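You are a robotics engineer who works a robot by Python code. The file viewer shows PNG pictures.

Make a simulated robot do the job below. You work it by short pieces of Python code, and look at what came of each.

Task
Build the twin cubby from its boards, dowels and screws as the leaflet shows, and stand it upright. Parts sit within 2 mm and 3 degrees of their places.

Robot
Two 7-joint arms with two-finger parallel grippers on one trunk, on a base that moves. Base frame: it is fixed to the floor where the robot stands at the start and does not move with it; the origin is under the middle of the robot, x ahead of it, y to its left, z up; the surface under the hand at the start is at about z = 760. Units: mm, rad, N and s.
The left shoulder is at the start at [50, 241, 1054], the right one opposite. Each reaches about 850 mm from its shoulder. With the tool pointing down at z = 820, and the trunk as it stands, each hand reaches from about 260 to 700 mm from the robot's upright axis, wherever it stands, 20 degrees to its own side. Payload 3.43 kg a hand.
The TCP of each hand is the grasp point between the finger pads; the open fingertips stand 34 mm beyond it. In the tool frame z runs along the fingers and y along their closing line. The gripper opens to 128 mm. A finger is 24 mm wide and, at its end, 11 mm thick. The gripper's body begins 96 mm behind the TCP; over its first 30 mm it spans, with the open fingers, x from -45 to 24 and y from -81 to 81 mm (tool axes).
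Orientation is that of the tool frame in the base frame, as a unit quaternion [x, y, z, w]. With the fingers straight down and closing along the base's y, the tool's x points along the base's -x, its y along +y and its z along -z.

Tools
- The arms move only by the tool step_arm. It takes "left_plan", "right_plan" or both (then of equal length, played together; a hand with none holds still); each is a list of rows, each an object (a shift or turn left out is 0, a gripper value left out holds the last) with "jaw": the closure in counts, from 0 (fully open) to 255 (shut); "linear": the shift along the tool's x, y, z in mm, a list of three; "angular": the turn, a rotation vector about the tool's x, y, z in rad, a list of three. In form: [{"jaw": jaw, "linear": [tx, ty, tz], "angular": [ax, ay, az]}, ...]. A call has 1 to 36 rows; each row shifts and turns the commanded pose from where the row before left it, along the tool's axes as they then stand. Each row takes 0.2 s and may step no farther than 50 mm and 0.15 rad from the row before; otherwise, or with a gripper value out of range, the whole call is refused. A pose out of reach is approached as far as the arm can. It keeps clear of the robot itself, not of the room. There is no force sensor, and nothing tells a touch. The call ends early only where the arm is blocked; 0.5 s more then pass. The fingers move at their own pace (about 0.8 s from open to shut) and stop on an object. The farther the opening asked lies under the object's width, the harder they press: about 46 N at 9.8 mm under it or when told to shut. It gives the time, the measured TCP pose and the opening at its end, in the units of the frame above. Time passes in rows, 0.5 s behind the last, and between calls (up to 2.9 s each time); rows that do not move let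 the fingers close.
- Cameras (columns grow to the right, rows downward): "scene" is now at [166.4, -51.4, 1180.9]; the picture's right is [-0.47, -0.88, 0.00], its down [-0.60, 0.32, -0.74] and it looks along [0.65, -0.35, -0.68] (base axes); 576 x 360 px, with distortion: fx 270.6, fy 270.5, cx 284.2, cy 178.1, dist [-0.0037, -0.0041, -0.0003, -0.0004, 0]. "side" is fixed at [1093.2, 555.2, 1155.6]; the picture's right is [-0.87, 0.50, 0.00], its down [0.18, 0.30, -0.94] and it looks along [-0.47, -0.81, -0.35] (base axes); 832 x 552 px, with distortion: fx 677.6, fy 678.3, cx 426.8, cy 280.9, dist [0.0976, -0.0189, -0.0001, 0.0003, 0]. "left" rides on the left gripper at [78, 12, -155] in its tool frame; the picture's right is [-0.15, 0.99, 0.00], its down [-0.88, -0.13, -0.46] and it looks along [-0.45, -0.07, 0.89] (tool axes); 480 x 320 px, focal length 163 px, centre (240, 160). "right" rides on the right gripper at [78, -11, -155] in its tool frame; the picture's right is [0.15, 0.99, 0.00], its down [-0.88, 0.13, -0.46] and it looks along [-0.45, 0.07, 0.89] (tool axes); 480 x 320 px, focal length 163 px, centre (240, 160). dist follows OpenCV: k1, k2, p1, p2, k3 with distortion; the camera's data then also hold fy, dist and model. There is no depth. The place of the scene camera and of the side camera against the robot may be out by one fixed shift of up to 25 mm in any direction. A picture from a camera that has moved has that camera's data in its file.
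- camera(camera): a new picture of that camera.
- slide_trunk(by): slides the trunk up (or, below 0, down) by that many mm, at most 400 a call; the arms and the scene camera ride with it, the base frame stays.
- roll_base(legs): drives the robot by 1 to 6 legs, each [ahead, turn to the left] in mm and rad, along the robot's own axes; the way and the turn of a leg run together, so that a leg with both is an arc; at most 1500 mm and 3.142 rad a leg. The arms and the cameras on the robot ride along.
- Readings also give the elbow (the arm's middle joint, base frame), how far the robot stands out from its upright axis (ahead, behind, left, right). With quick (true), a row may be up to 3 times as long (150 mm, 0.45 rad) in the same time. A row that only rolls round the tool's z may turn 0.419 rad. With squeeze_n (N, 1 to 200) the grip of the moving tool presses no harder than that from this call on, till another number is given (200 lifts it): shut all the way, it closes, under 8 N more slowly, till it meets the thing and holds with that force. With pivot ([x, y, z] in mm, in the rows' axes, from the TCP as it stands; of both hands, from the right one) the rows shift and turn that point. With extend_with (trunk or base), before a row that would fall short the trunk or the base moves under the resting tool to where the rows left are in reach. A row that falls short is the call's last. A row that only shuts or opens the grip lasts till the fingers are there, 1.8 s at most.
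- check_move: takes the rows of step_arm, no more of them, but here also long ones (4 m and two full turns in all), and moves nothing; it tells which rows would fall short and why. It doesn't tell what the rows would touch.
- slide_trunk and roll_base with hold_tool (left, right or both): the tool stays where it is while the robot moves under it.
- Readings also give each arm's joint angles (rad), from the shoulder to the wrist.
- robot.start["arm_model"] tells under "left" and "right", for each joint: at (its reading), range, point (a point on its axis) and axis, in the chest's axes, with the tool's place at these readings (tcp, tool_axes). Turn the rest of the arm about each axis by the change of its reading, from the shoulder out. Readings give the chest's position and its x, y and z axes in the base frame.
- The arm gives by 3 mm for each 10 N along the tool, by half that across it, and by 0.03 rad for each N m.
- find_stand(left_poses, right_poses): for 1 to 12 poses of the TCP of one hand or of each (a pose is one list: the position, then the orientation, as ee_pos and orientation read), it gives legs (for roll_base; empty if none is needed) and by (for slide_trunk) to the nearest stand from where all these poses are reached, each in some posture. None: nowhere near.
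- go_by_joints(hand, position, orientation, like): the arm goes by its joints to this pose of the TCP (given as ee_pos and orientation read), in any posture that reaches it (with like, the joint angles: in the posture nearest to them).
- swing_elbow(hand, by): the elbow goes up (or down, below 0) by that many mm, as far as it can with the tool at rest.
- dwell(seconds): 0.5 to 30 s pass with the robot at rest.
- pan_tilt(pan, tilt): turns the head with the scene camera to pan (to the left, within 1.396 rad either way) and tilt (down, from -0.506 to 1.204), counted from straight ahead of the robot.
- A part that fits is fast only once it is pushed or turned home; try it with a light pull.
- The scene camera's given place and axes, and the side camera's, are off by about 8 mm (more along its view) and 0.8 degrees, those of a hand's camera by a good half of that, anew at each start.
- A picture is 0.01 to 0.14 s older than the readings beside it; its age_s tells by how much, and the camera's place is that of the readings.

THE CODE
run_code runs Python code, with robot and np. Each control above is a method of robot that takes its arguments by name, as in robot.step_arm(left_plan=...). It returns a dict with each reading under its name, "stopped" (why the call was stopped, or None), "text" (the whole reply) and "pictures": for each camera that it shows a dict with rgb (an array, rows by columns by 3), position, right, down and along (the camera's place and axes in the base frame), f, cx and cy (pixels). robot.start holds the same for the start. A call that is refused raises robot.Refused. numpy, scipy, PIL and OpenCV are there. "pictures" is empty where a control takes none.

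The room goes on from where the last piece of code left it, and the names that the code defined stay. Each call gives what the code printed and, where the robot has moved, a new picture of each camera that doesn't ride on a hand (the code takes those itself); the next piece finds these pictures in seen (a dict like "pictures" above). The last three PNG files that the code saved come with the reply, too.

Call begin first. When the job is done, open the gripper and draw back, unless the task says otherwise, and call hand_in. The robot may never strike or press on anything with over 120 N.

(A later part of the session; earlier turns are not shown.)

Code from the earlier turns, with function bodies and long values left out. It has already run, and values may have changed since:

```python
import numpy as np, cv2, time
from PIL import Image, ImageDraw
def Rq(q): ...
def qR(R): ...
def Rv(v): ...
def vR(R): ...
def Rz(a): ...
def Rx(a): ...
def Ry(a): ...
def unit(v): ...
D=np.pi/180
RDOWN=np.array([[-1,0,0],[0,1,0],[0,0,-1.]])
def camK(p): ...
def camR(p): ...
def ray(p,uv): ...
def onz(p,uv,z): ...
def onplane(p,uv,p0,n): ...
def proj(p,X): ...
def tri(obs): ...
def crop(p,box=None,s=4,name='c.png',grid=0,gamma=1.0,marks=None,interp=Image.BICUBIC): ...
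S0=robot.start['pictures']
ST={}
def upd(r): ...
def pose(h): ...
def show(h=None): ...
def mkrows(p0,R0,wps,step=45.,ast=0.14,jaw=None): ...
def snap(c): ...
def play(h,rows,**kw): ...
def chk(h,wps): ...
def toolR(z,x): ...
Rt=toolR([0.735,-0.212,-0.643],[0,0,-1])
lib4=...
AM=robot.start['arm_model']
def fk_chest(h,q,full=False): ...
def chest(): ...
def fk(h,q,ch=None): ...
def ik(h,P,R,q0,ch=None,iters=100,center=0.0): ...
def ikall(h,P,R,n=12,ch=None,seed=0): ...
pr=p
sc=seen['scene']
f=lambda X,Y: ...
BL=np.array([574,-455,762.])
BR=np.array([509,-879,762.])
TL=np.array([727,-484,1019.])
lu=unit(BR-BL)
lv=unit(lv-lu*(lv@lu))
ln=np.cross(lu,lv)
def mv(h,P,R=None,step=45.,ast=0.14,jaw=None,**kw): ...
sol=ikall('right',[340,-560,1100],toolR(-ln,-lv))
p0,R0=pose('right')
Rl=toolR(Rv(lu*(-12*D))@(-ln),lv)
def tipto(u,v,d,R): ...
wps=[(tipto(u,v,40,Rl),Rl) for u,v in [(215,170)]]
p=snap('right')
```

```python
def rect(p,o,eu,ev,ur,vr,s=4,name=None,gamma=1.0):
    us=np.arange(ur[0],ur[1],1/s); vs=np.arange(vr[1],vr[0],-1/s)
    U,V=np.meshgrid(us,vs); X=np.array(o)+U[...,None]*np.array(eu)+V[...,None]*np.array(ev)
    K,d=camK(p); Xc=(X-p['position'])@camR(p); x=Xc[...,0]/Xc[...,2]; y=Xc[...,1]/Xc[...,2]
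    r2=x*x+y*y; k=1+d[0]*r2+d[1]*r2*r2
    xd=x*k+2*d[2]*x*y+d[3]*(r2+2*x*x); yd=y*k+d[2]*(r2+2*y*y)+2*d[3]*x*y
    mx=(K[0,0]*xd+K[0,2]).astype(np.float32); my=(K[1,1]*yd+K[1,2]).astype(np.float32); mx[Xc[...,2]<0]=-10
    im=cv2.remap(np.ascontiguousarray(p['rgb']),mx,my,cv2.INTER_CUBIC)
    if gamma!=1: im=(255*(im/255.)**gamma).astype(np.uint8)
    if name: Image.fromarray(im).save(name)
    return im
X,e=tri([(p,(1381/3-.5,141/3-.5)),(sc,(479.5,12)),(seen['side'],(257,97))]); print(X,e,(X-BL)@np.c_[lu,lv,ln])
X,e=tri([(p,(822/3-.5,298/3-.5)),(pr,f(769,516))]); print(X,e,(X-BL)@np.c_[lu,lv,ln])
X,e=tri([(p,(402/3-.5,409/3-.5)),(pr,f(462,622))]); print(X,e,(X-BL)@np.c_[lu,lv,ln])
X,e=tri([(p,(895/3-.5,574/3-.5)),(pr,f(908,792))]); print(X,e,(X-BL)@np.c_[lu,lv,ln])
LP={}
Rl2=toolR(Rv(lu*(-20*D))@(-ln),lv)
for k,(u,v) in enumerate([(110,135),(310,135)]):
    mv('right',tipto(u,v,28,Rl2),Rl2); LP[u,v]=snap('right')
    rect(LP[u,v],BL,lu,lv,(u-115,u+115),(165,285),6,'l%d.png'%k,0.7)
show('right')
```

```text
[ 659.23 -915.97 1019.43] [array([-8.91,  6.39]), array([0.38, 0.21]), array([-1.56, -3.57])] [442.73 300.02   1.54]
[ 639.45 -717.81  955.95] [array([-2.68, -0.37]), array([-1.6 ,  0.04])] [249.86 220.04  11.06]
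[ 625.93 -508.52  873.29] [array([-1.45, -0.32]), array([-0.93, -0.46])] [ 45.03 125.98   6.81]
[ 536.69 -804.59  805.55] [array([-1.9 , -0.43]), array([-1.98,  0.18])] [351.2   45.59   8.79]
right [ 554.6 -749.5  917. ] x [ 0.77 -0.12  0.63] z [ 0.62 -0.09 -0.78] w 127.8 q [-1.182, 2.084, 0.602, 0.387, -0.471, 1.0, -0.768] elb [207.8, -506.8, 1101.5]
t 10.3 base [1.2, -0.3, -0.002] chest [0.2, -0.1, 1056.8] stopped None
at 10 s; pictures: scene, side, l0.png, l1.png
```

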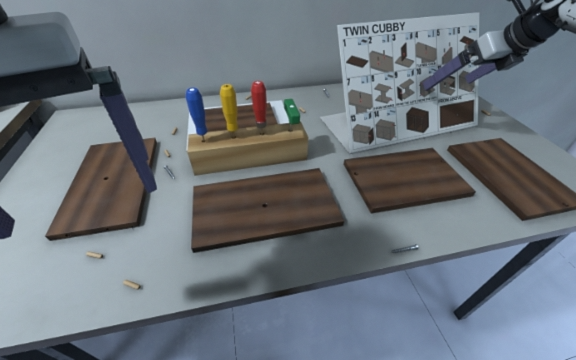

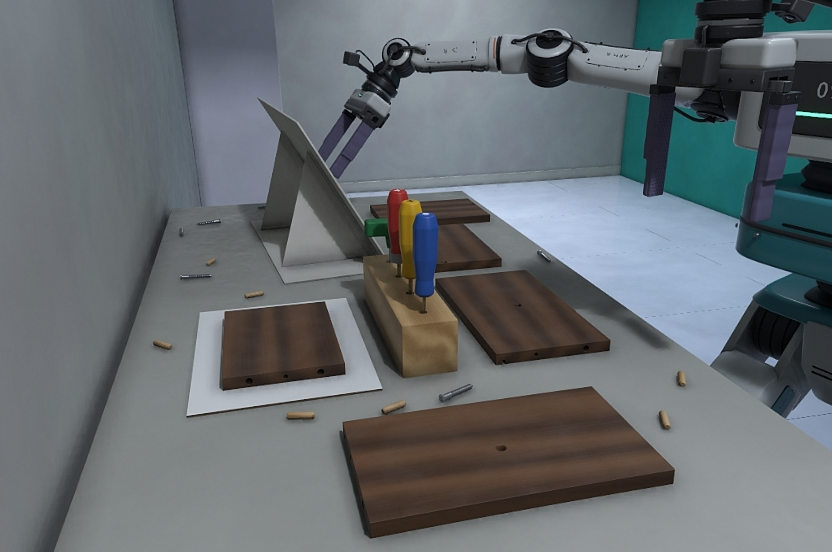

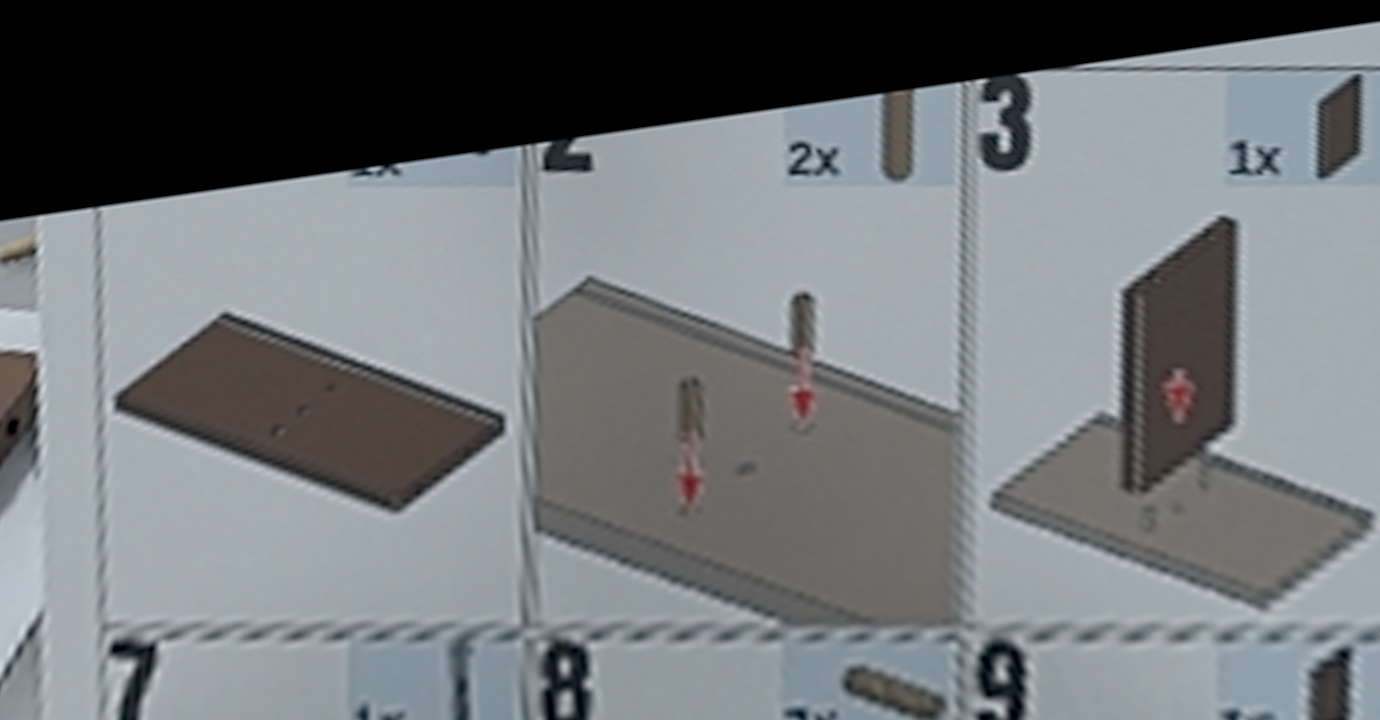

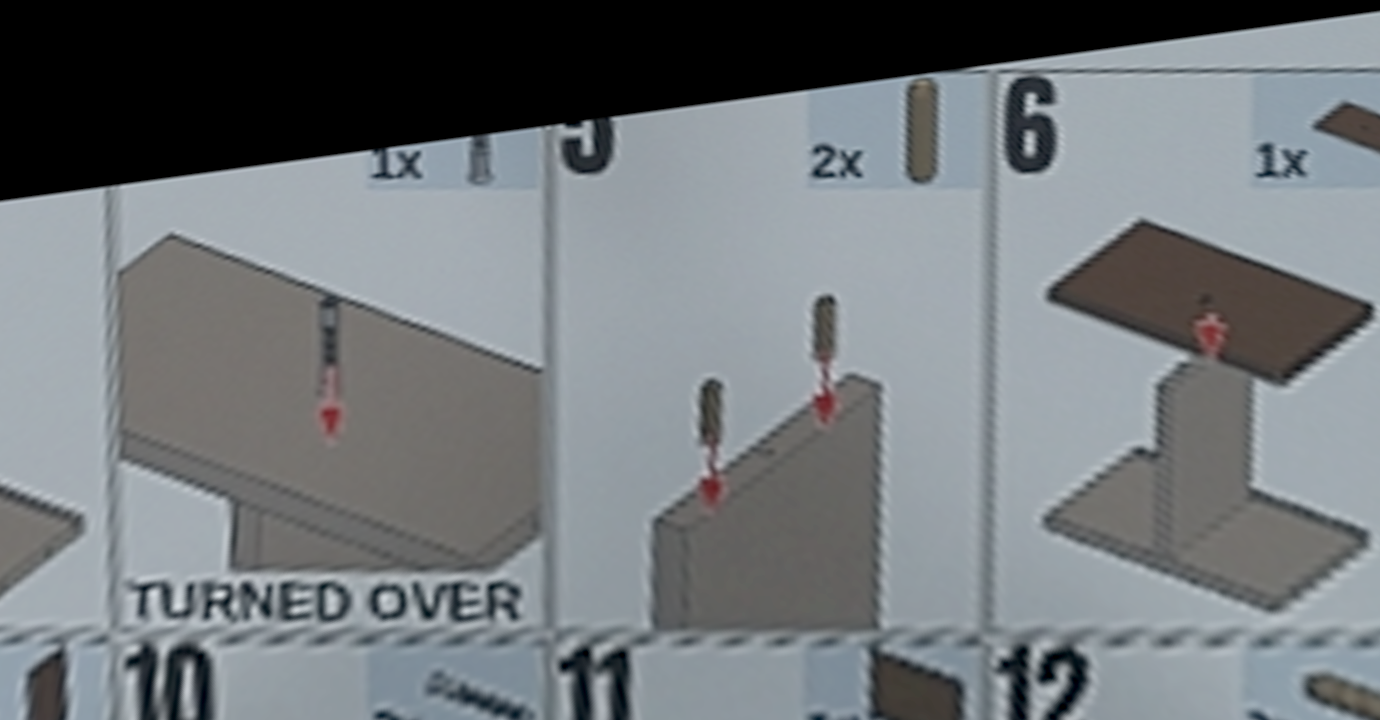

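```python
o=BL+ln*6
for k,(u,v) in enumerate([(310,55),(110,55)]):
    mv('right',tipto(u,v,32,Rl2),Rl2); LP[u,v]=snap('right'); show('right')
    rect(LP[u,v],o,lu,lv,(u-115,u+115),(75,195),6,'l%d.png'%k,0.7)
Rl3=toolR(-ln,lv)
mv('right',tipto(130,22,40,Rl3),Rl3); LP[0]=snap('right'); show('right')
rect(LP[0],o,lu,lv,(0,290),(0,125),5,'l2.png',0.7);
```

```text
right [ 508.3 -758.2  850.2] x [ 0.77 -0.11  0.63] z [ 0.62 -0.1  -0.78] w 127.8 q [-1.051, 1.869, 0.518, 0.719, -0.567, 0.787, -0.792] elb [143.0, -537.6, 1090.2]
t 11.1 base [1.2, -0.3, -0.002] chest [0.2, 0.1, 1056.8] stopped None
right [ 536.8 -559.2  851.5] x [ 0.78 -0.12  0.62] z [ 0.61 -0.1  -0.79] w 127.8 q [-0.442, 2.14, -0.148, 1.607, -1.175, 0.323, 0.26] elb [139.4, -502.2, 1194.1]
t 12.5 base [1.2, -0.3, -0.002] chest [0.1, -0.7, 1054.6] stopped None
right [ 505.1 -576.4  821.1] x [ 0.51 -0.08  0.86] z [ 0.85 -0.12 -0.51] w 127.8 q [-0.583, 2.265, -0.529, 1.791, -0.97, -0.586, 0.157] elb [167.4, -483.9, 1203.9]
t 13.6 base [1.2, -0.3, -0.002] chest [0.4, 1.1, 1054.3] stopped None
at 14 s; pictures: scene, side, l0.png, l1.png, l2.png
```

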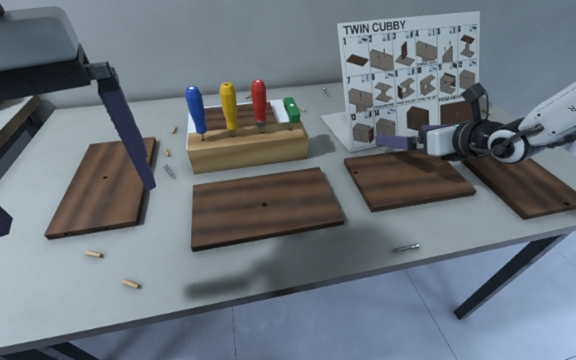

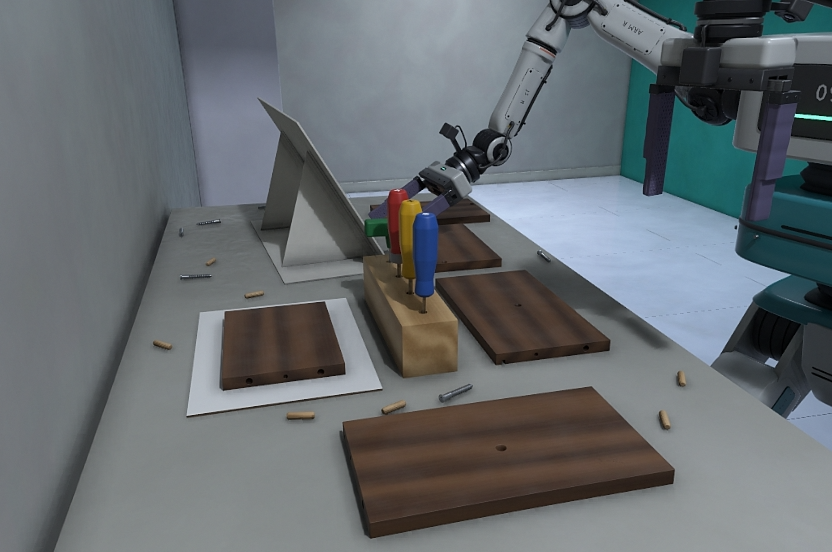

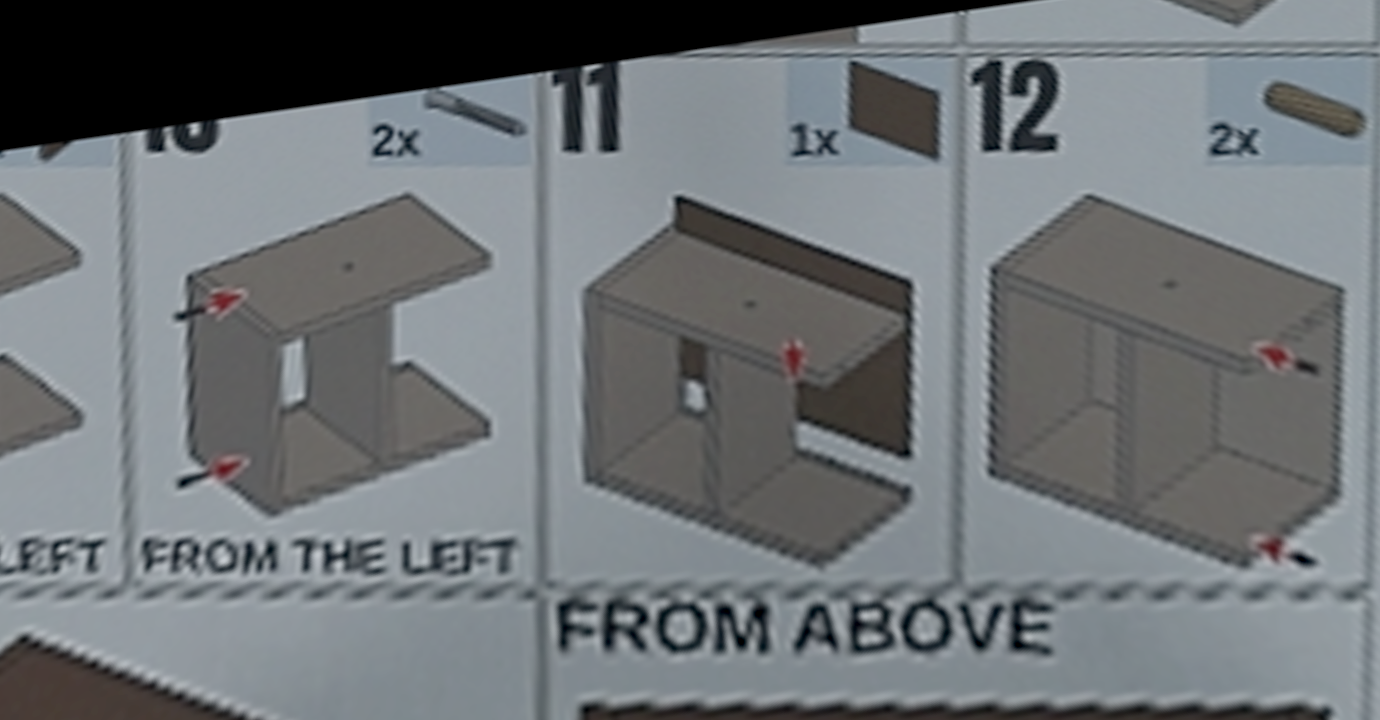

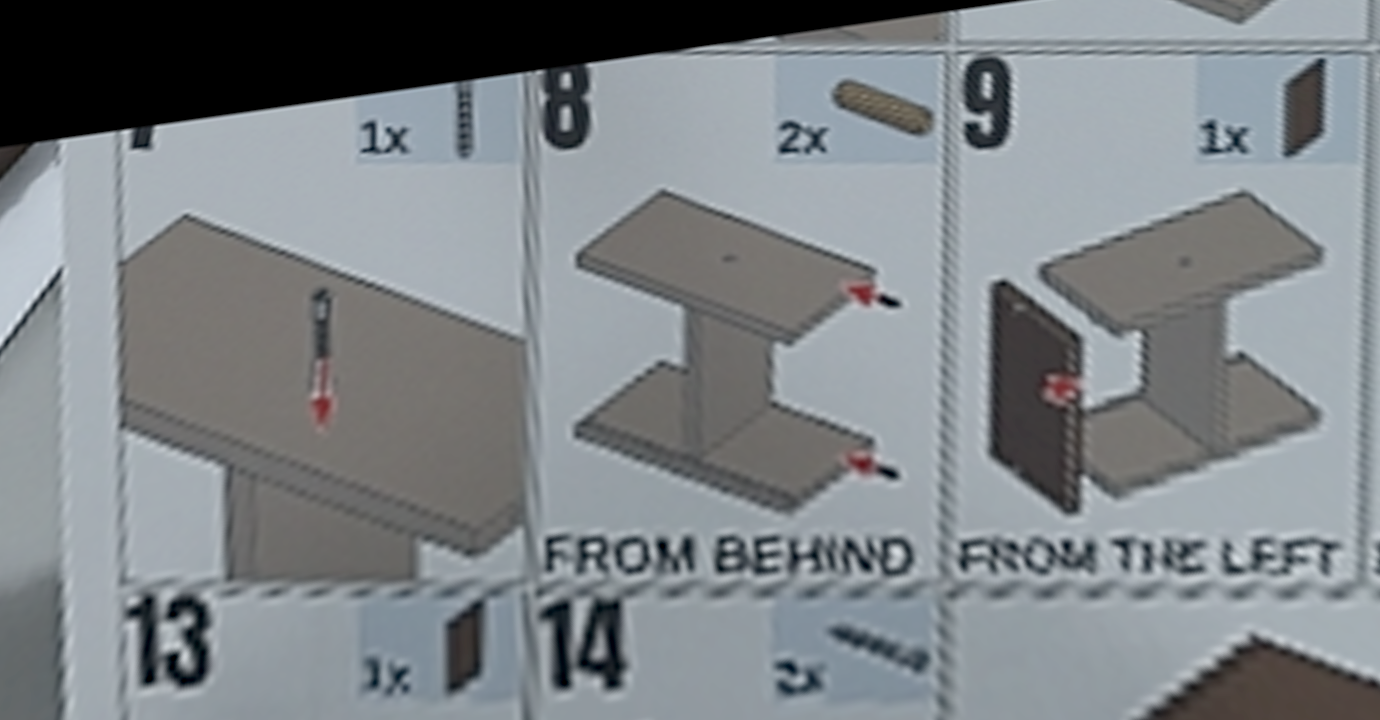

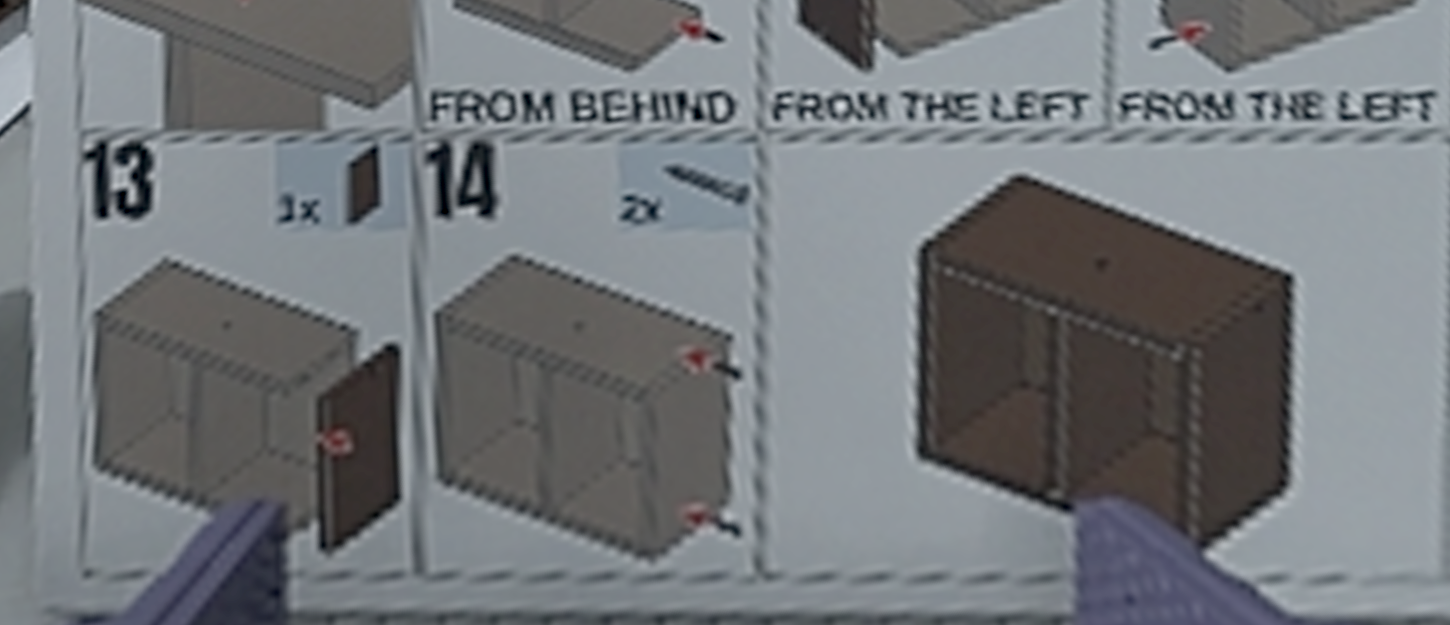

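```python
p0,R0=pose('right')
mv('right',p0+ln*60+[0,0,60],R0)
mv('right',[400,-480,1020],Rz(-16*D)@Rz(np.pi)@RDOWN@Ry(0.3)); show('right')
TH=-16.1*D
RT=Rz(TH)
def T2W(a,b,z): return RT@np.array([a,b,z],float)
def W2T(P): return np.array(P,float)@RT
sd=S0['side']
small=dict(d1=(681,378),d2=(664,419),d3=(394,407),d4=(300,415),d5=(162,344),d6=(253,294),d7=(210,261),s1=(456,392),s2=(544,255),s3=(196,276),s4=(181,232),s5=(209,221),s6=(262,207))
for k,uv in small.items(): print(k,W2T(onz(sd,uv,764)))
print('d8',W2T(onz(pr,f(1093,812),764)),'s6',W2T(onz(pr,f(1042,732),764)))
print('table',W2T(onz(sd,[(172,208),(462,191),(832,440),(55,552)],760)),W2T(onz(S0['scene'],[(0,347),(570,229),(55,108),(340,80)],760)))
for h in ['left','right']:
    pt=np.array(AM[h]['point']); print(np.linalg.norm(pt[5]-pt[3]),np.linalg.norm(pt[3]-pt[1]))
    print(max(np.linalg.norm(fk_chest(h,[0,1,0,q,0,0,0],True)[3][5]-pt[1]) for q in np.arange(0.04,1,.02)))
for k in ['d5','s4','s3','s5','d7']:
    P=onz(sd,small[k],764)+[0,0,34]
    Rg=RT@Rz(np.pi)@RDOWN
    print(k, robot.find_stand(right_poses=[list(P)+list(qR(Rg))])['text'])
```

```text
right [ 401.6 -477.7 1022.2] x [ 0.92 -0.26  0.29] z [ 0.28 -0.08 -0.96] w 127.8 q [0.166, 2.337, -0.15, 1.813, -0.93, 1.185, 0.38] elb [32.0, -466.2, 1266.5]
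t 16.5 base [1.2, -0.3, -0.002] chest [-0.6, 0.1, 1053.6] stopped None
d1 [431.33 209.13 764.  ]
d2 [500.71 284.54 764.  ]
d3 [774.29 194.74 764.  ]
d4 [875.34 185.69 764.  ]
d5 [1036.55  -35.81  764.  ]
d6 [ 921.34 -189.69  764.  ]
d7 [ 992.96 -371.48  764.  ]
s1 [698.93 179.84 764.  ]
s2 [ 402.67 -260.89  764.  ]
s3 [1011.54 -296.24  764.  ]
s4 [1057.01 -573.42  764.  ]
s5 [1007.23 -647.27  764.  ]
s6 [ 896.05 -745.82  764.  ]
d8 [ 793.65 -782.88  764.  ] s6 [ 879.81 -791.26  764.  ]
table [[1094.44 -796.55  760.  ]
 [ 393.84 -811.92  760.  ]
 [ 356.56  348.83  760.  ]
 [1074.53  332.37  760.  ]] [[ 365.82  356.98  760.  ]
 [ 366.01 -606.36  760.  ]
 [1100.87  554.55  760.  ]
 [1116.77 -419.63  760.  ]]
300.6668920915636 310.57147325535226
611.2271920376928
300.68864295147563 310.7242829261981
611.4080393954198
d5 legs: None
by: None
s4 legs: [[0.0, -1.211], [1281.6, 0.0], [0.0, 2.258]]
by: 0.0
s3 legs: None
by: None
s5 legs: [[0.0, -1.267], [1257.2, 0.0], [0.0, 2.314]]
by: 0.0
d7 legs: [[0.0, -1.374], [382.4, 0.0], [0.0, 2.421]]
by: -100.0
at 16 s; pictures: scene, side
```

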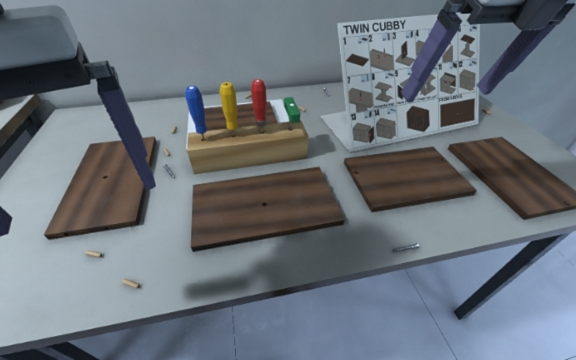

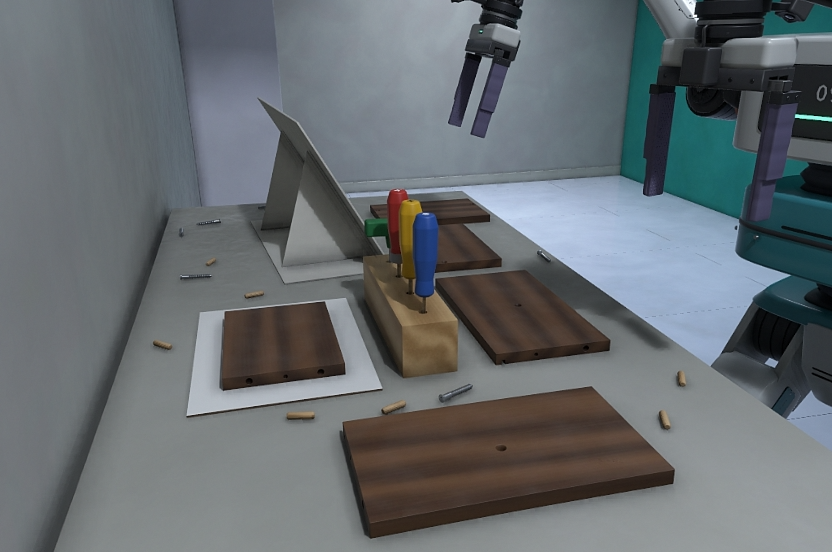

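```python
ims=[]
for pan,tilt in [(1.1,0.75),(0.45,0.6),(-1.3,0.7),(0,1.2)]:
    r=upd(robot.pan_tilt(pan=pan,tilt=tilt))
    p=r['pictures'].get('scene') or snap('scene')
    ims.append(p)
print(r['pictures'].keys(), ST['time_s'])
Image.fromarray(np.vstack([np.hstack([ims[0]['rgb'],ims[1]['rgb']]),np.hstack([ims[2]['rgb'],ims[3]['rgb']])])).save('a.png')
upd(robot.pan_tilt(pan=-0.28,tilt=0.8))
ROOM=ims
```

```text
dict_keys([]) 24.0
at 25 s; pictures: scene, side, a.png
```

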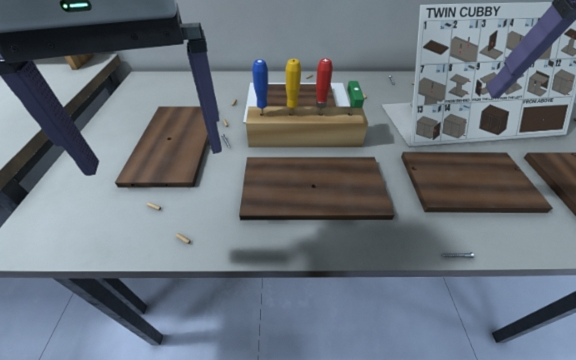

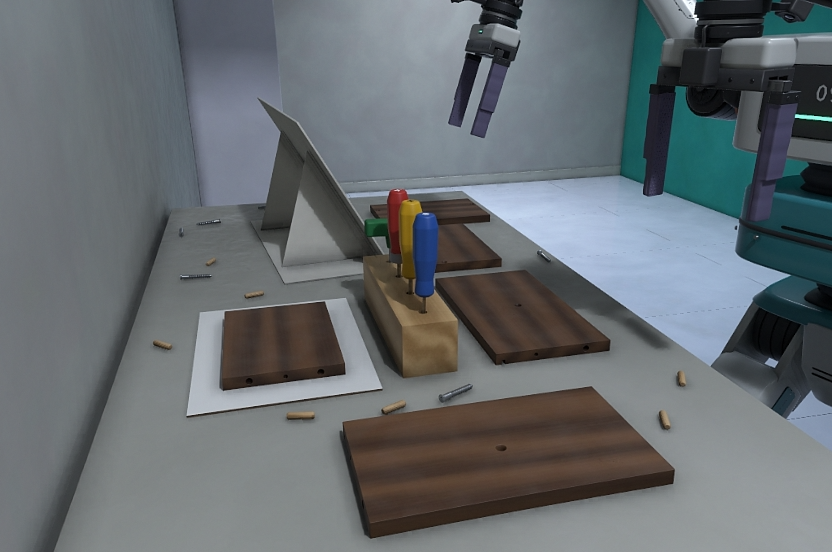

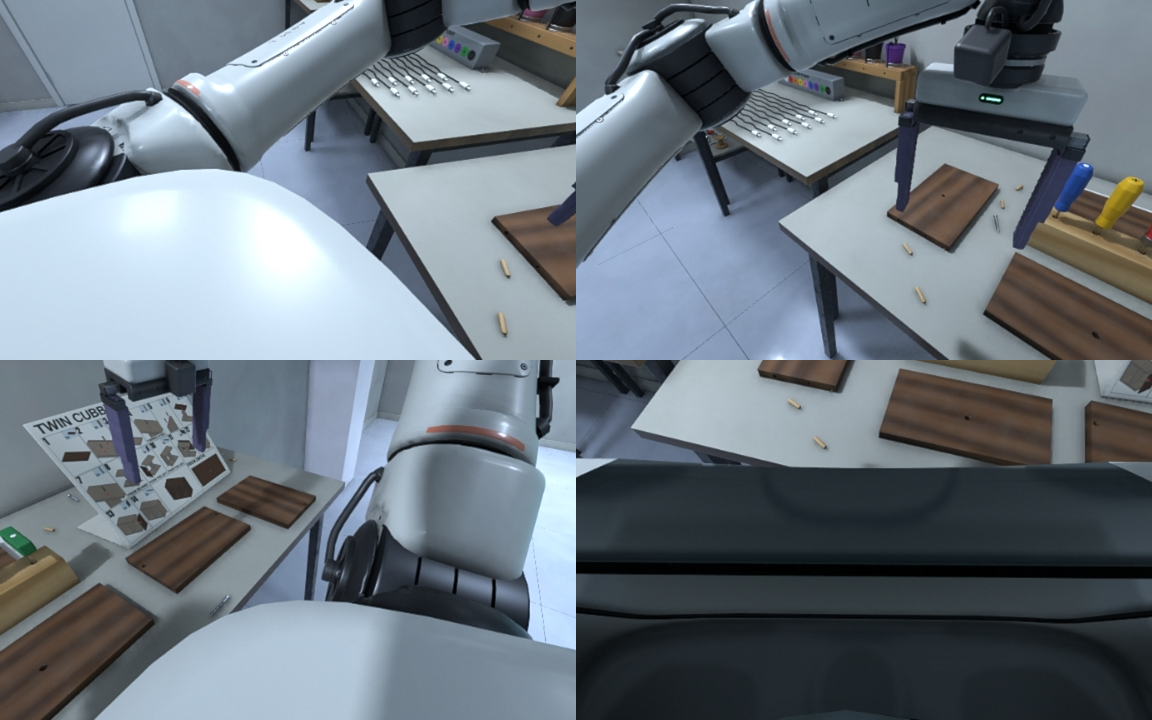

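```python
r=upd(robot.slide_trunk(by=60)); show()
r=upd(robot.roll_base(legs=[[0,TH+0.002]])); show(); print(r['text'])
upd(robot.pan_tilt(pan=0,tilt=0.8))
RA=RT@RDOWN          # camera on the robot's side
RB=RT@Rz(np.pi)@RDOWN # camera on the far side
for h,P in [('right',T2W(480,-200,980)),('left',T2W(480,200,980))]:
    for nm,R in [('A',RA),('B',RB)]:
        print(h,nm)
        for o in ikall(h,P,R)[:4]: print('  ',o[0],round(o[2],2),W2T(o[3]))
```

```text
left [ 438.6   48.6 1061.7] x [-1.  0.  0.] z [ 0.  0. -1.] w 127.8 q [1.829, 0.298, -1.311, 1.511, -1.33, 1.911, -1.854] elb [340.0, 313.0, 1194.6]
right [ 400.5 -480.2 1081.1] x [ 0.92 -0.26  0.29] z [ 0.28 -0.08 -0.96] w 127.8 q [0.168, 2.33, -0.143, 1.808, -0.935, 1.196, 0.382] elb [32.9, -467.8, 1323.4]
t 26.6 base [1.2, -0.3, -0.002] chest [-0.3, 0.3, 1113.0] stopped None
left [ 433.8  -71.5 1062.7] x [-0.96  0.27  0.  ] z [-0.  0. -1.] w 127.8 q [1.829, 0.298, -1.311, 1.511, -1.33, 1.913, -1.854] elb [413.5, 209.9, 1193.7]
right [ 255.  -569.9 1082.5] x [ 0.81 -0.5   0.29] z [ 0.25 -0.15 -0.95] w 127.8 q [0.169, 2.328, -0.143, 1.806, -0.935, 1.196, 0.38] elb [-91.5, -462.7, 1321.2]
t 28.2 base [0.7, 1.5, -0.275] chest [-0.5, 0.2, 1113.1] stopped None
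time_s: 28.2
left_ee_pos: [433.8, -71.5, 1062.7]
left_orientation: [0.138, 0.99, 0.0, -0.001]
left_gripper_width: 127.8
left_joint angles: [1.829, 0.298, -1.311, 1.511, -1.33, 1.913, -1.854]
left_elbow: [413.5, 209.9, 1193.7]
right_ee_pos: [255.0, -569.9, 1082.5]
right_orientation: [0.951, -0.271, 0.144, 0.039]
right_gripper_width: 127.8
right_joint angles: [0.169, 2.328, -0.143, 1.806, -0.935, 1.196, 0.38]
right_elbow: [-91.5, -462.7, 1321.2]
trunk travel left (down, up): [-283.0, 118.0]
robot x, y, heading: [0.7, 1.5, -0.275]
stands out: [483.0, 280.0, 379.0, 560.0]
chest position: [-0.5, 0.2, 1113.1]
chest axes: [[0.9624, -0.2716, 0.0001], [0.2716, 0.9624, 0.0001], [-0.0001, -0.0001, 1.0]]
head pan, tilt: [-0.279, 0.799]
right A
   [ 1.99  0.7  -1.83  1.65  1.89 -1.57  0.91] 0.44 [ 281.11 -425.45 1209.97]
   [ 1.95  0.71 -1.78  1.65 -1.28  1.6  -2.22] 0.41 [ 283.19 -426.84 1202.02]
   [-0.93  2.51  1.    1.65  2.07 -1.39  0.84] 0.05 [ 267.68 -408.5  1259.26]
right B
   [ 2.    0.7  -1.84  1.65 -1.25  1.56  0.91] 0.45 [ 280.46 -424.9  1212.54]
   [ 1.93  0.71 -1.75  1.65  1.85 -1.61 -2.22] 0.39 [ 284.3 -427.6 1197.4]
   [-0.91  2.53  0.96  1.65 -1.05  1.37  0.82] 0.04 [ 265.88 -405.21 1265.54]
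left A
   [ 1.99  0.69 -1.82  1.64  1.89 -1.57  0.91] 0.44 [ 279.78  424.23 1210.43]
   [ 1.95  0.69 -1.77  1.64 -1.28  1.6  -2.23] 0.41 [ 281.99  425.81 1201.78]
   [-0.95  2.53  1.02  1.64  2.06 -1.4   0.83] 0.04 [ 266.79  407.76 1258.21]
left B
   [ 1.98  0.69 -1.81  1.64 -1.26  1.58  0.91] 0.43 [ 280.41  424.72 1207.97]
   [ 1.93  0.7  -1.74  1.64  1.85 -1.61 -2.22] 0.39 [ 282.97  426.4  1197.88]
   [-0.92  2.54  0.98  1.64 -1.05  1.38  0.82] 0.03 [ 265.01  404.53 1264.42]
at 29 s; pictures: scene, side
```

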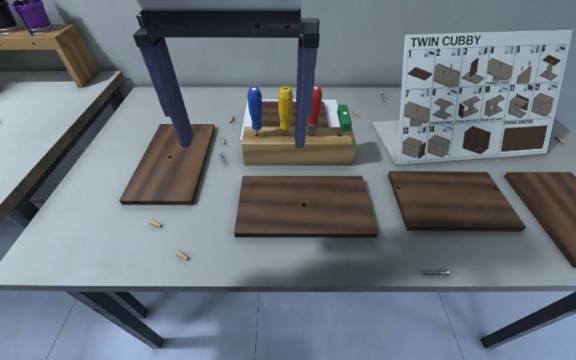

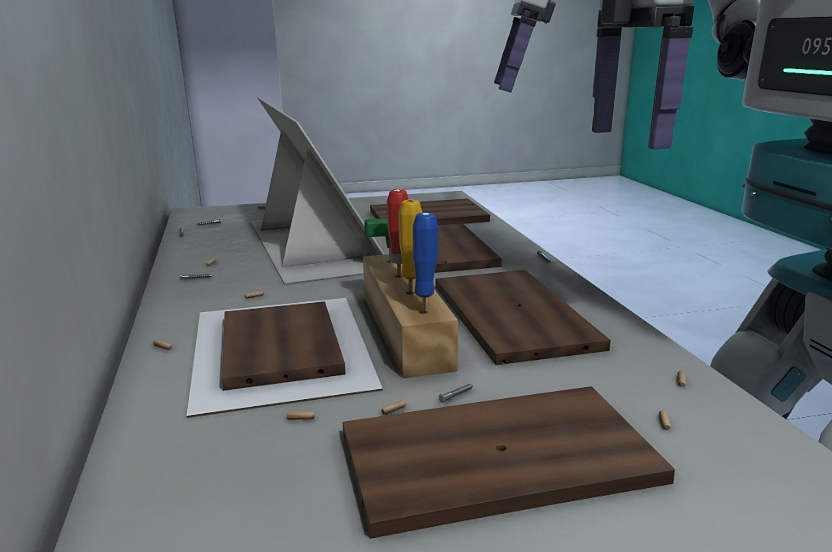

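```python
lib5 = r'''
TH=-16.1*D; RT=Rz(TH)
def T2W(a,b=None,z=None): return RT@(np.array([a,b,z],float) if b is not None else np.array(a,float))
def W2T(P): return np.array(P,float)@RT
def A_(*a): return np.array(a,float)
RA=RDOWN.copy(); RB=Rz(np.pi)@RDOWN
CMD={}
CAL={}
def pose(h):
    return W2T(ST[h+'_ee_pos']), RT.T@Rq(ST[h+'_orientation'])
def chest():
    R=np.array(ST['chest axes'],float).T; u,s,vt=np.linalg.svd(R)
    return W2T(ST['chest position']), RT.T@u@vt
def base():
    b=ST['robot x, y, heading']; p=W2T([b[0],b[1],0]); return A_(p[0],p[1],b[2]-TH)
def qof(h): return np.array(ST[h+'_joint angles'])
def wid(h): return ST[h+'_gripper_width']
def dev(h):
    p,R=pose(h); pc,Rc=CMD[h]; return p-pc, vR(R@Rc.T)
def show(h=None):
    for hh in ([h] if h else ['left','right']):
        p,R=pose(hh)
        s='%s p %s x %s z %s w %.1f q %s elb %s'%(hh,p.round(1),R[:,0].round(2),R[:,2].round(2),wid(hh),qof(hh).round(2),W2T(ST[hh+'_elbow']).round(0))
        if hh in CMD: d=dev(hh); s+=' dev %s %smrad'%(d[0].round(1),(d[1]*1000).round(0))
        print(s)
    if not h: print('t',ST['time_s'],'base',base().round(3),'chestz',ST['chest position'][2],'stopped',ST.get('stopped'))
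def toT(p):
    q=dict(p)
    for k in ('position','right','down','along'): q[k]=W2T(p[k])
    return q
def recal(p):
    c=p['cam']
    if c in CAL:
        k=CAL[c]
        if c in('left','right'):
            P,R=p['tcp']; Rc=R@k['R']; p['position']=P+R@k['t']
        elif c=='side':
            Rc=k['R']; p['position']=k['t']
        else:
            R0=camR(p['raw']); Rc=R0@k['R']; p['position']=p['raw']['position']+R0@k['t']
        p['right'],p['down'],p['along']=Rc.T
        for kk in('f','fy','cx','cy','dist'):
            if kk in k: p[kk]=k[kk]
    return p
def snap(c,n=1):
    r=robot.camera(camera=c); p=toT(r['pictures'][c])
    if n>1:
        acc=p['rgb'].astype(np.float32)
        for i in range(n-1): acc+=robot.camera(camera=c)['pictures'][c]['rgb']
        p['rgb']=(acc/n+.5).astype(np.uint8)
    p['raw']={k:v for k,v in p.items() if k!='rgb'}; p['cam']=c
    if c in('left','right'): p['tcp']=pose(c); p['w']=wid(c); p['q']=qof(c)
    return recal(p)
def advance(h,rows):
    p,R=CMD[h]
    for r in rows:
        p=p+R@np.array(r.get('linear',[0,0,0]),float); R=R@Rv(r.get('angular',[0,0,0]))
    u,s,vt=np.linalg.svd(R); CMD[h]=(p,u@vt)
class Stop(Exception): pass
def play(h,rows,**kw):
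    r=None
    for i in range(0,len(rows),36):
        r=upd(robot.step_arm(**{h+'_plan':rows[i:i+36]},**kw))
        if r['stopped']:
            CMD[h]=pose(h); show(h)
            raise Stop(str(r['stopped']))
        advance(h,rows[i:i+36])
    return r
def path(h,wps,step=45.,ast=0.14,jaw=None,**kw):
    p0,R0=CMD[h]; w=[]; Rl=R0
    for P,R in wps:
        R=Rl if R is None else R; w.append((np.array(P,float),R)); Rl=R
    return play(h,mkrows(p0,R0,w,step,ast,jaw),**kw)
def mv(h,P,R=None,step=45.,ast=0.14,jaw=None,**kw): return path(h,[(P,R)],step,ast,jaw,**kw)
def rel(h,d,**kw): return mv(h,CMD[h][0]+np.array(d,float),**kw)
def chk(h,wps):
    p0,R0=CMD[h]
    rows=mkrows(p0,R0,wps,step=45,ast=0.14)
    if len(rows)>36: rows=mkrows(p0,R0,wps,step=400,ast=1.0)
    return robot.check_move(**{h+'_plan':rows})['text']
def gj(h,P,R,like=None):
    kw={} if like is None else {'like':[float(x) for x in like]}
    r=upd(robot.go_by_joints(hand=h,position=[float(x) for x in T2W(P)],orientation=[float(x) for x in qR(RT@R)],**kw))
    CMD[h]=(np.array(P,float),R.copy())
    if r['stopped']: CMD[h]=pose(h); raise Stop(str(r['stopped']))
    return r
def jawc(w): return int(np.clip(round(255*(1-w/128.)),0,255))
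def grip(h,w,**kw):
    r=play(h,[{'jaw':jawc(w)}],**kw); return wid(h)
def dwell(s=0.5): return upd(robot.dwell(seconds=s))
'''
open('lib5.py','w').write(lib5); exec(lib5)
show()
gj('left',A_(450,150,1030),RA); show('left')
gj('right',A_(420,-330,1030),RB); show('right')
for d in [(30,0,0),(0,40,0),(0,0,-30),(-30,-40,30),(0,0,0),(0.5,0,0),(0.5,0,0),(0.5,0,0),(0.5,0,0)]:
    rel('right',d); show('right')
dwell(1); show()
dwell(1); show()
```

```text
left p [ 436.7   51.7 1062.7] x [-1. -0.  0.] z [-0. -0. -1.] w 127.8 q [ 1.83  0.3  -1.31  1.51 -1.33  1.91 -1.85] elb [ 339.  316. 1194.]
right p [ 402.9 -477.  1082.6] x [ 0.92 -0.26  0.29] z [ 0.28 -0.08 -0.96] w 127.8 q [ 0.17  2.33 -0.14  1.81 -0.94  1.2   0.38] elb [  36. -465. 1323.]
t 29.4 base [0.26 1.64 0.01] chestz 1113.1 stopped None
left p [ 450.   150.8 1031.1] x [-1. -0.  0.] z [ 0.  0. -1.] w 127.8 q [ 2.28  0.53 -2.04  1.67 -0.98  1.47 -2.19] elb [ 261.  385. 1285.] dev [0.  0.8 1.1] [0. 0. 0.]mrad
right p [ 419.3 -329.9 1030. ] x [ 1. -0.  0.] z [ 0.  0. -1.] w 127.8 q [-0.43  2.27  0.55  1.8  -0.96  1.44  0.54] elb [ 155. -471. 1292.] dev [-0.7  0.1  0. ] [ 0. -2. -4.]mrad
right p [ 449.2 -330.1 1030.7] x [ 1. -0. -0.] z [-0.  0. -1.] w 127.8 q [-0.53  2.33  0.59  1.68 -0.93  1.44  0.49] elb [ 179. -456. 1292.] dev [-0.8 -0.1  0.7] [ 2.  2. -2.]mrad
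right p [ 450.8 -288.9 1030.1] x [ 1. -0.  0.] z [ 0. -0. -1.] w 127.8 q [-0.57  2.4   0.66  1.71 -0.91  1.41  0.59] elb [ 192. -441. 1304.] dev [0.8 1.1 0.1] [-2. -2. -4.]mrad
right p [ 452.8 -287.5 1001.3] x [ 1. -0.  0.] z [ 0.  0. -1.] w 127.8 q [-0.61  2.4   0.64  1.74 -0.94  1.33  0.61] elb [ 203. -437. 1298.] dev [2.8 2.5 1.3] [ 0.  0. -4.]mrad
right p [ 419.5 -327.5 1028. ] x [ 1. -0.  0.] z [ 0.  0. -1.] w 127.8 q [-0.46  2.25  0.6   1.81 -0.98  1.46  0.57] elb [ 157. -474. 1288.] dev [-0.5  2.5 -2. ] [ 4. -1. -4.]mrad
right p [ 419.  -327.8 1028.2] x [ 1. -0. -0.] z [-0.  0. -1.] w 127.8 q [-0.46  2.25  0.6   1.81 -0.98  1.46  0.57] elb [ 157. -475. 1286.] dev [-1.   2.2 -1.8] [ 2.  0. -4.]mrad
right p [ 420.3 -328.7 1028.1] x [ 1. -0. -0.] z [-0.  0. -1.] w 127.8 q [-0.46  2.25  0.6   1.81 -0.98  1.46  0.56] elb [ 157. -475. 1286.] dev [-0.2  1.3 -1.9] [ 2.  0. -4.]mrad
right p [ 420.4 -328.8 1028.2] x [ 1. -0. -0.] z [-0.  0. -1.] w 127.8 q [-0.46  2.25  0.6   1.81 -0.98  1.46  0.56] elb [ 157. -475. 1286.] dev [-0.6  1.2 -1.8] [ 2.  0. -4.]mrad
right p [ 421.4 -329.7 1028.5] x [ 1. -0. -0.] z [-0.  0. -1.] w 127.8 q [-0.47  2.25  0.6   1.8  -0.98  1.46  0.56] elb [ 158. -472. 1285.] dev [-0.1  0.3 -1.5] [ 2.  0. -4.]mrad
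right p [ 421.2 -329.4 1028.6] x [ 1. -0. -0.] z [-0.  0. -1.] w 127.8 q [-0.47  2.25  0.6   1.8  -0.98  1.46  0.56] elb [ 158. -472. 1285.] dev [-0.8  0.6 -1.4] [ 2.  0. -4.]mrad
left p [ 449.4  150.1 1029.5] x [-1. -0. -0.] z [ 0.  0. -1.] w 127.8 q [ 2.28  0.53 -2.04  1.67 -0.98  1.47 -2.18] elb [ 261.  383. 1287.] dev [-0.6  0.1 -0.5] [ 2. -2.  0.]mrad
right p [ 421.2 -329.4 1028.6] x [ 1. -0. -0.] z [-0.  0. -1.] w 127.8 q [-0.47  2.25  0.6   1.8  -0.98  1.46  0.56] elb [ 158. -472. 1285.] dev [-0.8  0.6 -1.4] [ 2.  0. -4.]mrad
t 39.0 base [0.26 1.64 0.01] chestz 1112.5 stopped None
left p [ 449.4  150.  1029.4] x [-1. -0. -0.] z [ 0.  0. -1.] w 127.8 q [ 2.28  0.53 -2.04  1.67 -0.98  1.47 -2.18] elb [ 261.  383. 1287.] dev [-0.6  0.  -0.6] [ 2. -2.  0.]mrad
right p [ 421.2 -329.4 1028.6] x [ 1. -0. -0.] z [-0.  0. -1.] w 127.8 q [-0.47  2.25  0.6   1.8  -0.98  1.46  0.56] elb [ 158. -472. 1285.] dev [-0.8  0.6 -1.4] [ 2.  0. -4.]mrad
t 40.0 base [0.26 1.64 0.01] chestz 1112.5 stopped None
at 40 s; pictures: scene, side
```

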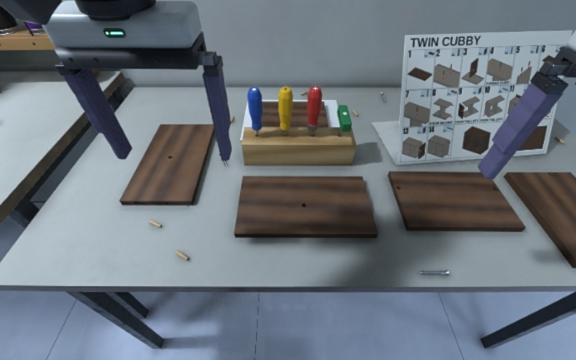

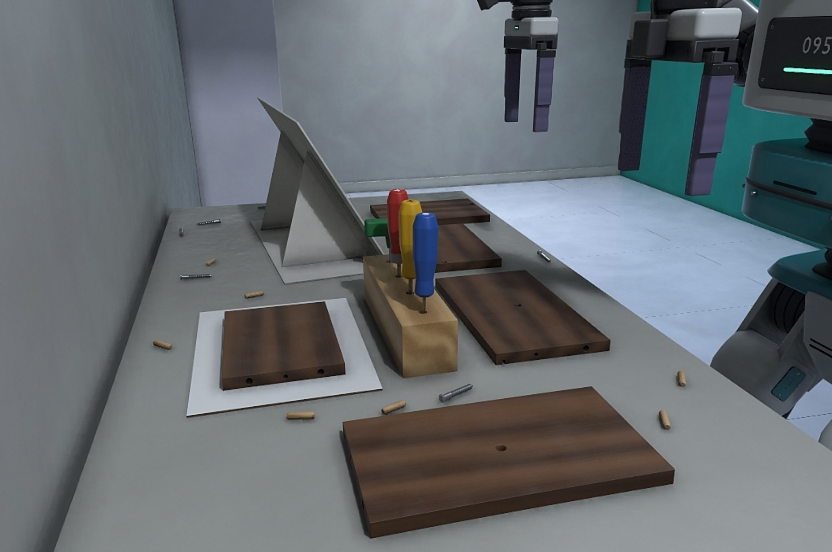

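```python
mv('right',A_(450,-200,880),RB); show('right')
REC=[]
def rec(h):
    p=snap(h); p['cmd']=CMD[h]; p['chest']=chest(); REC.append(p); return p
p=rec('right'); crop(p,None,2.5,'a.png')
for d in [(0,0,0),(0,0,0),(.5,0,0),(.5,0,0),(.5,0,0),(.5,0,0),(-.5,0,0),(-.5,0,0),(-.5,0,0),(-.5,0,0),(0,1,0),(0,1,0),(0,-1,0),(0,-1,0),(0,0,1),(0,0,-1),(20,0,0),(-20,0,0),(0,20,0),(0,-20,0),(0,0,20),(0,0,-20),(-20,0,0),(20,0,0)]:
    rel('right',d); rec('right')
t0=time.time()
g0=cv2.cvtColor(REC[0]['rgb'],cv2.COLOR_RGB2GRAY)
```

```text
right p [ 448.  -199.7  878.7] x [ 1. -0. -0.] z [-0.  0. -1.] w 127.8 q [-0.96  2.54  0.76  1.85 -1.15  1.06  0.94] elb [ 280. -403. 1254.] dev [-2.   0.3 -1.3] [ 2.  0. -4.]mrad
at 53 s; pictures: scene, side, a.png
```

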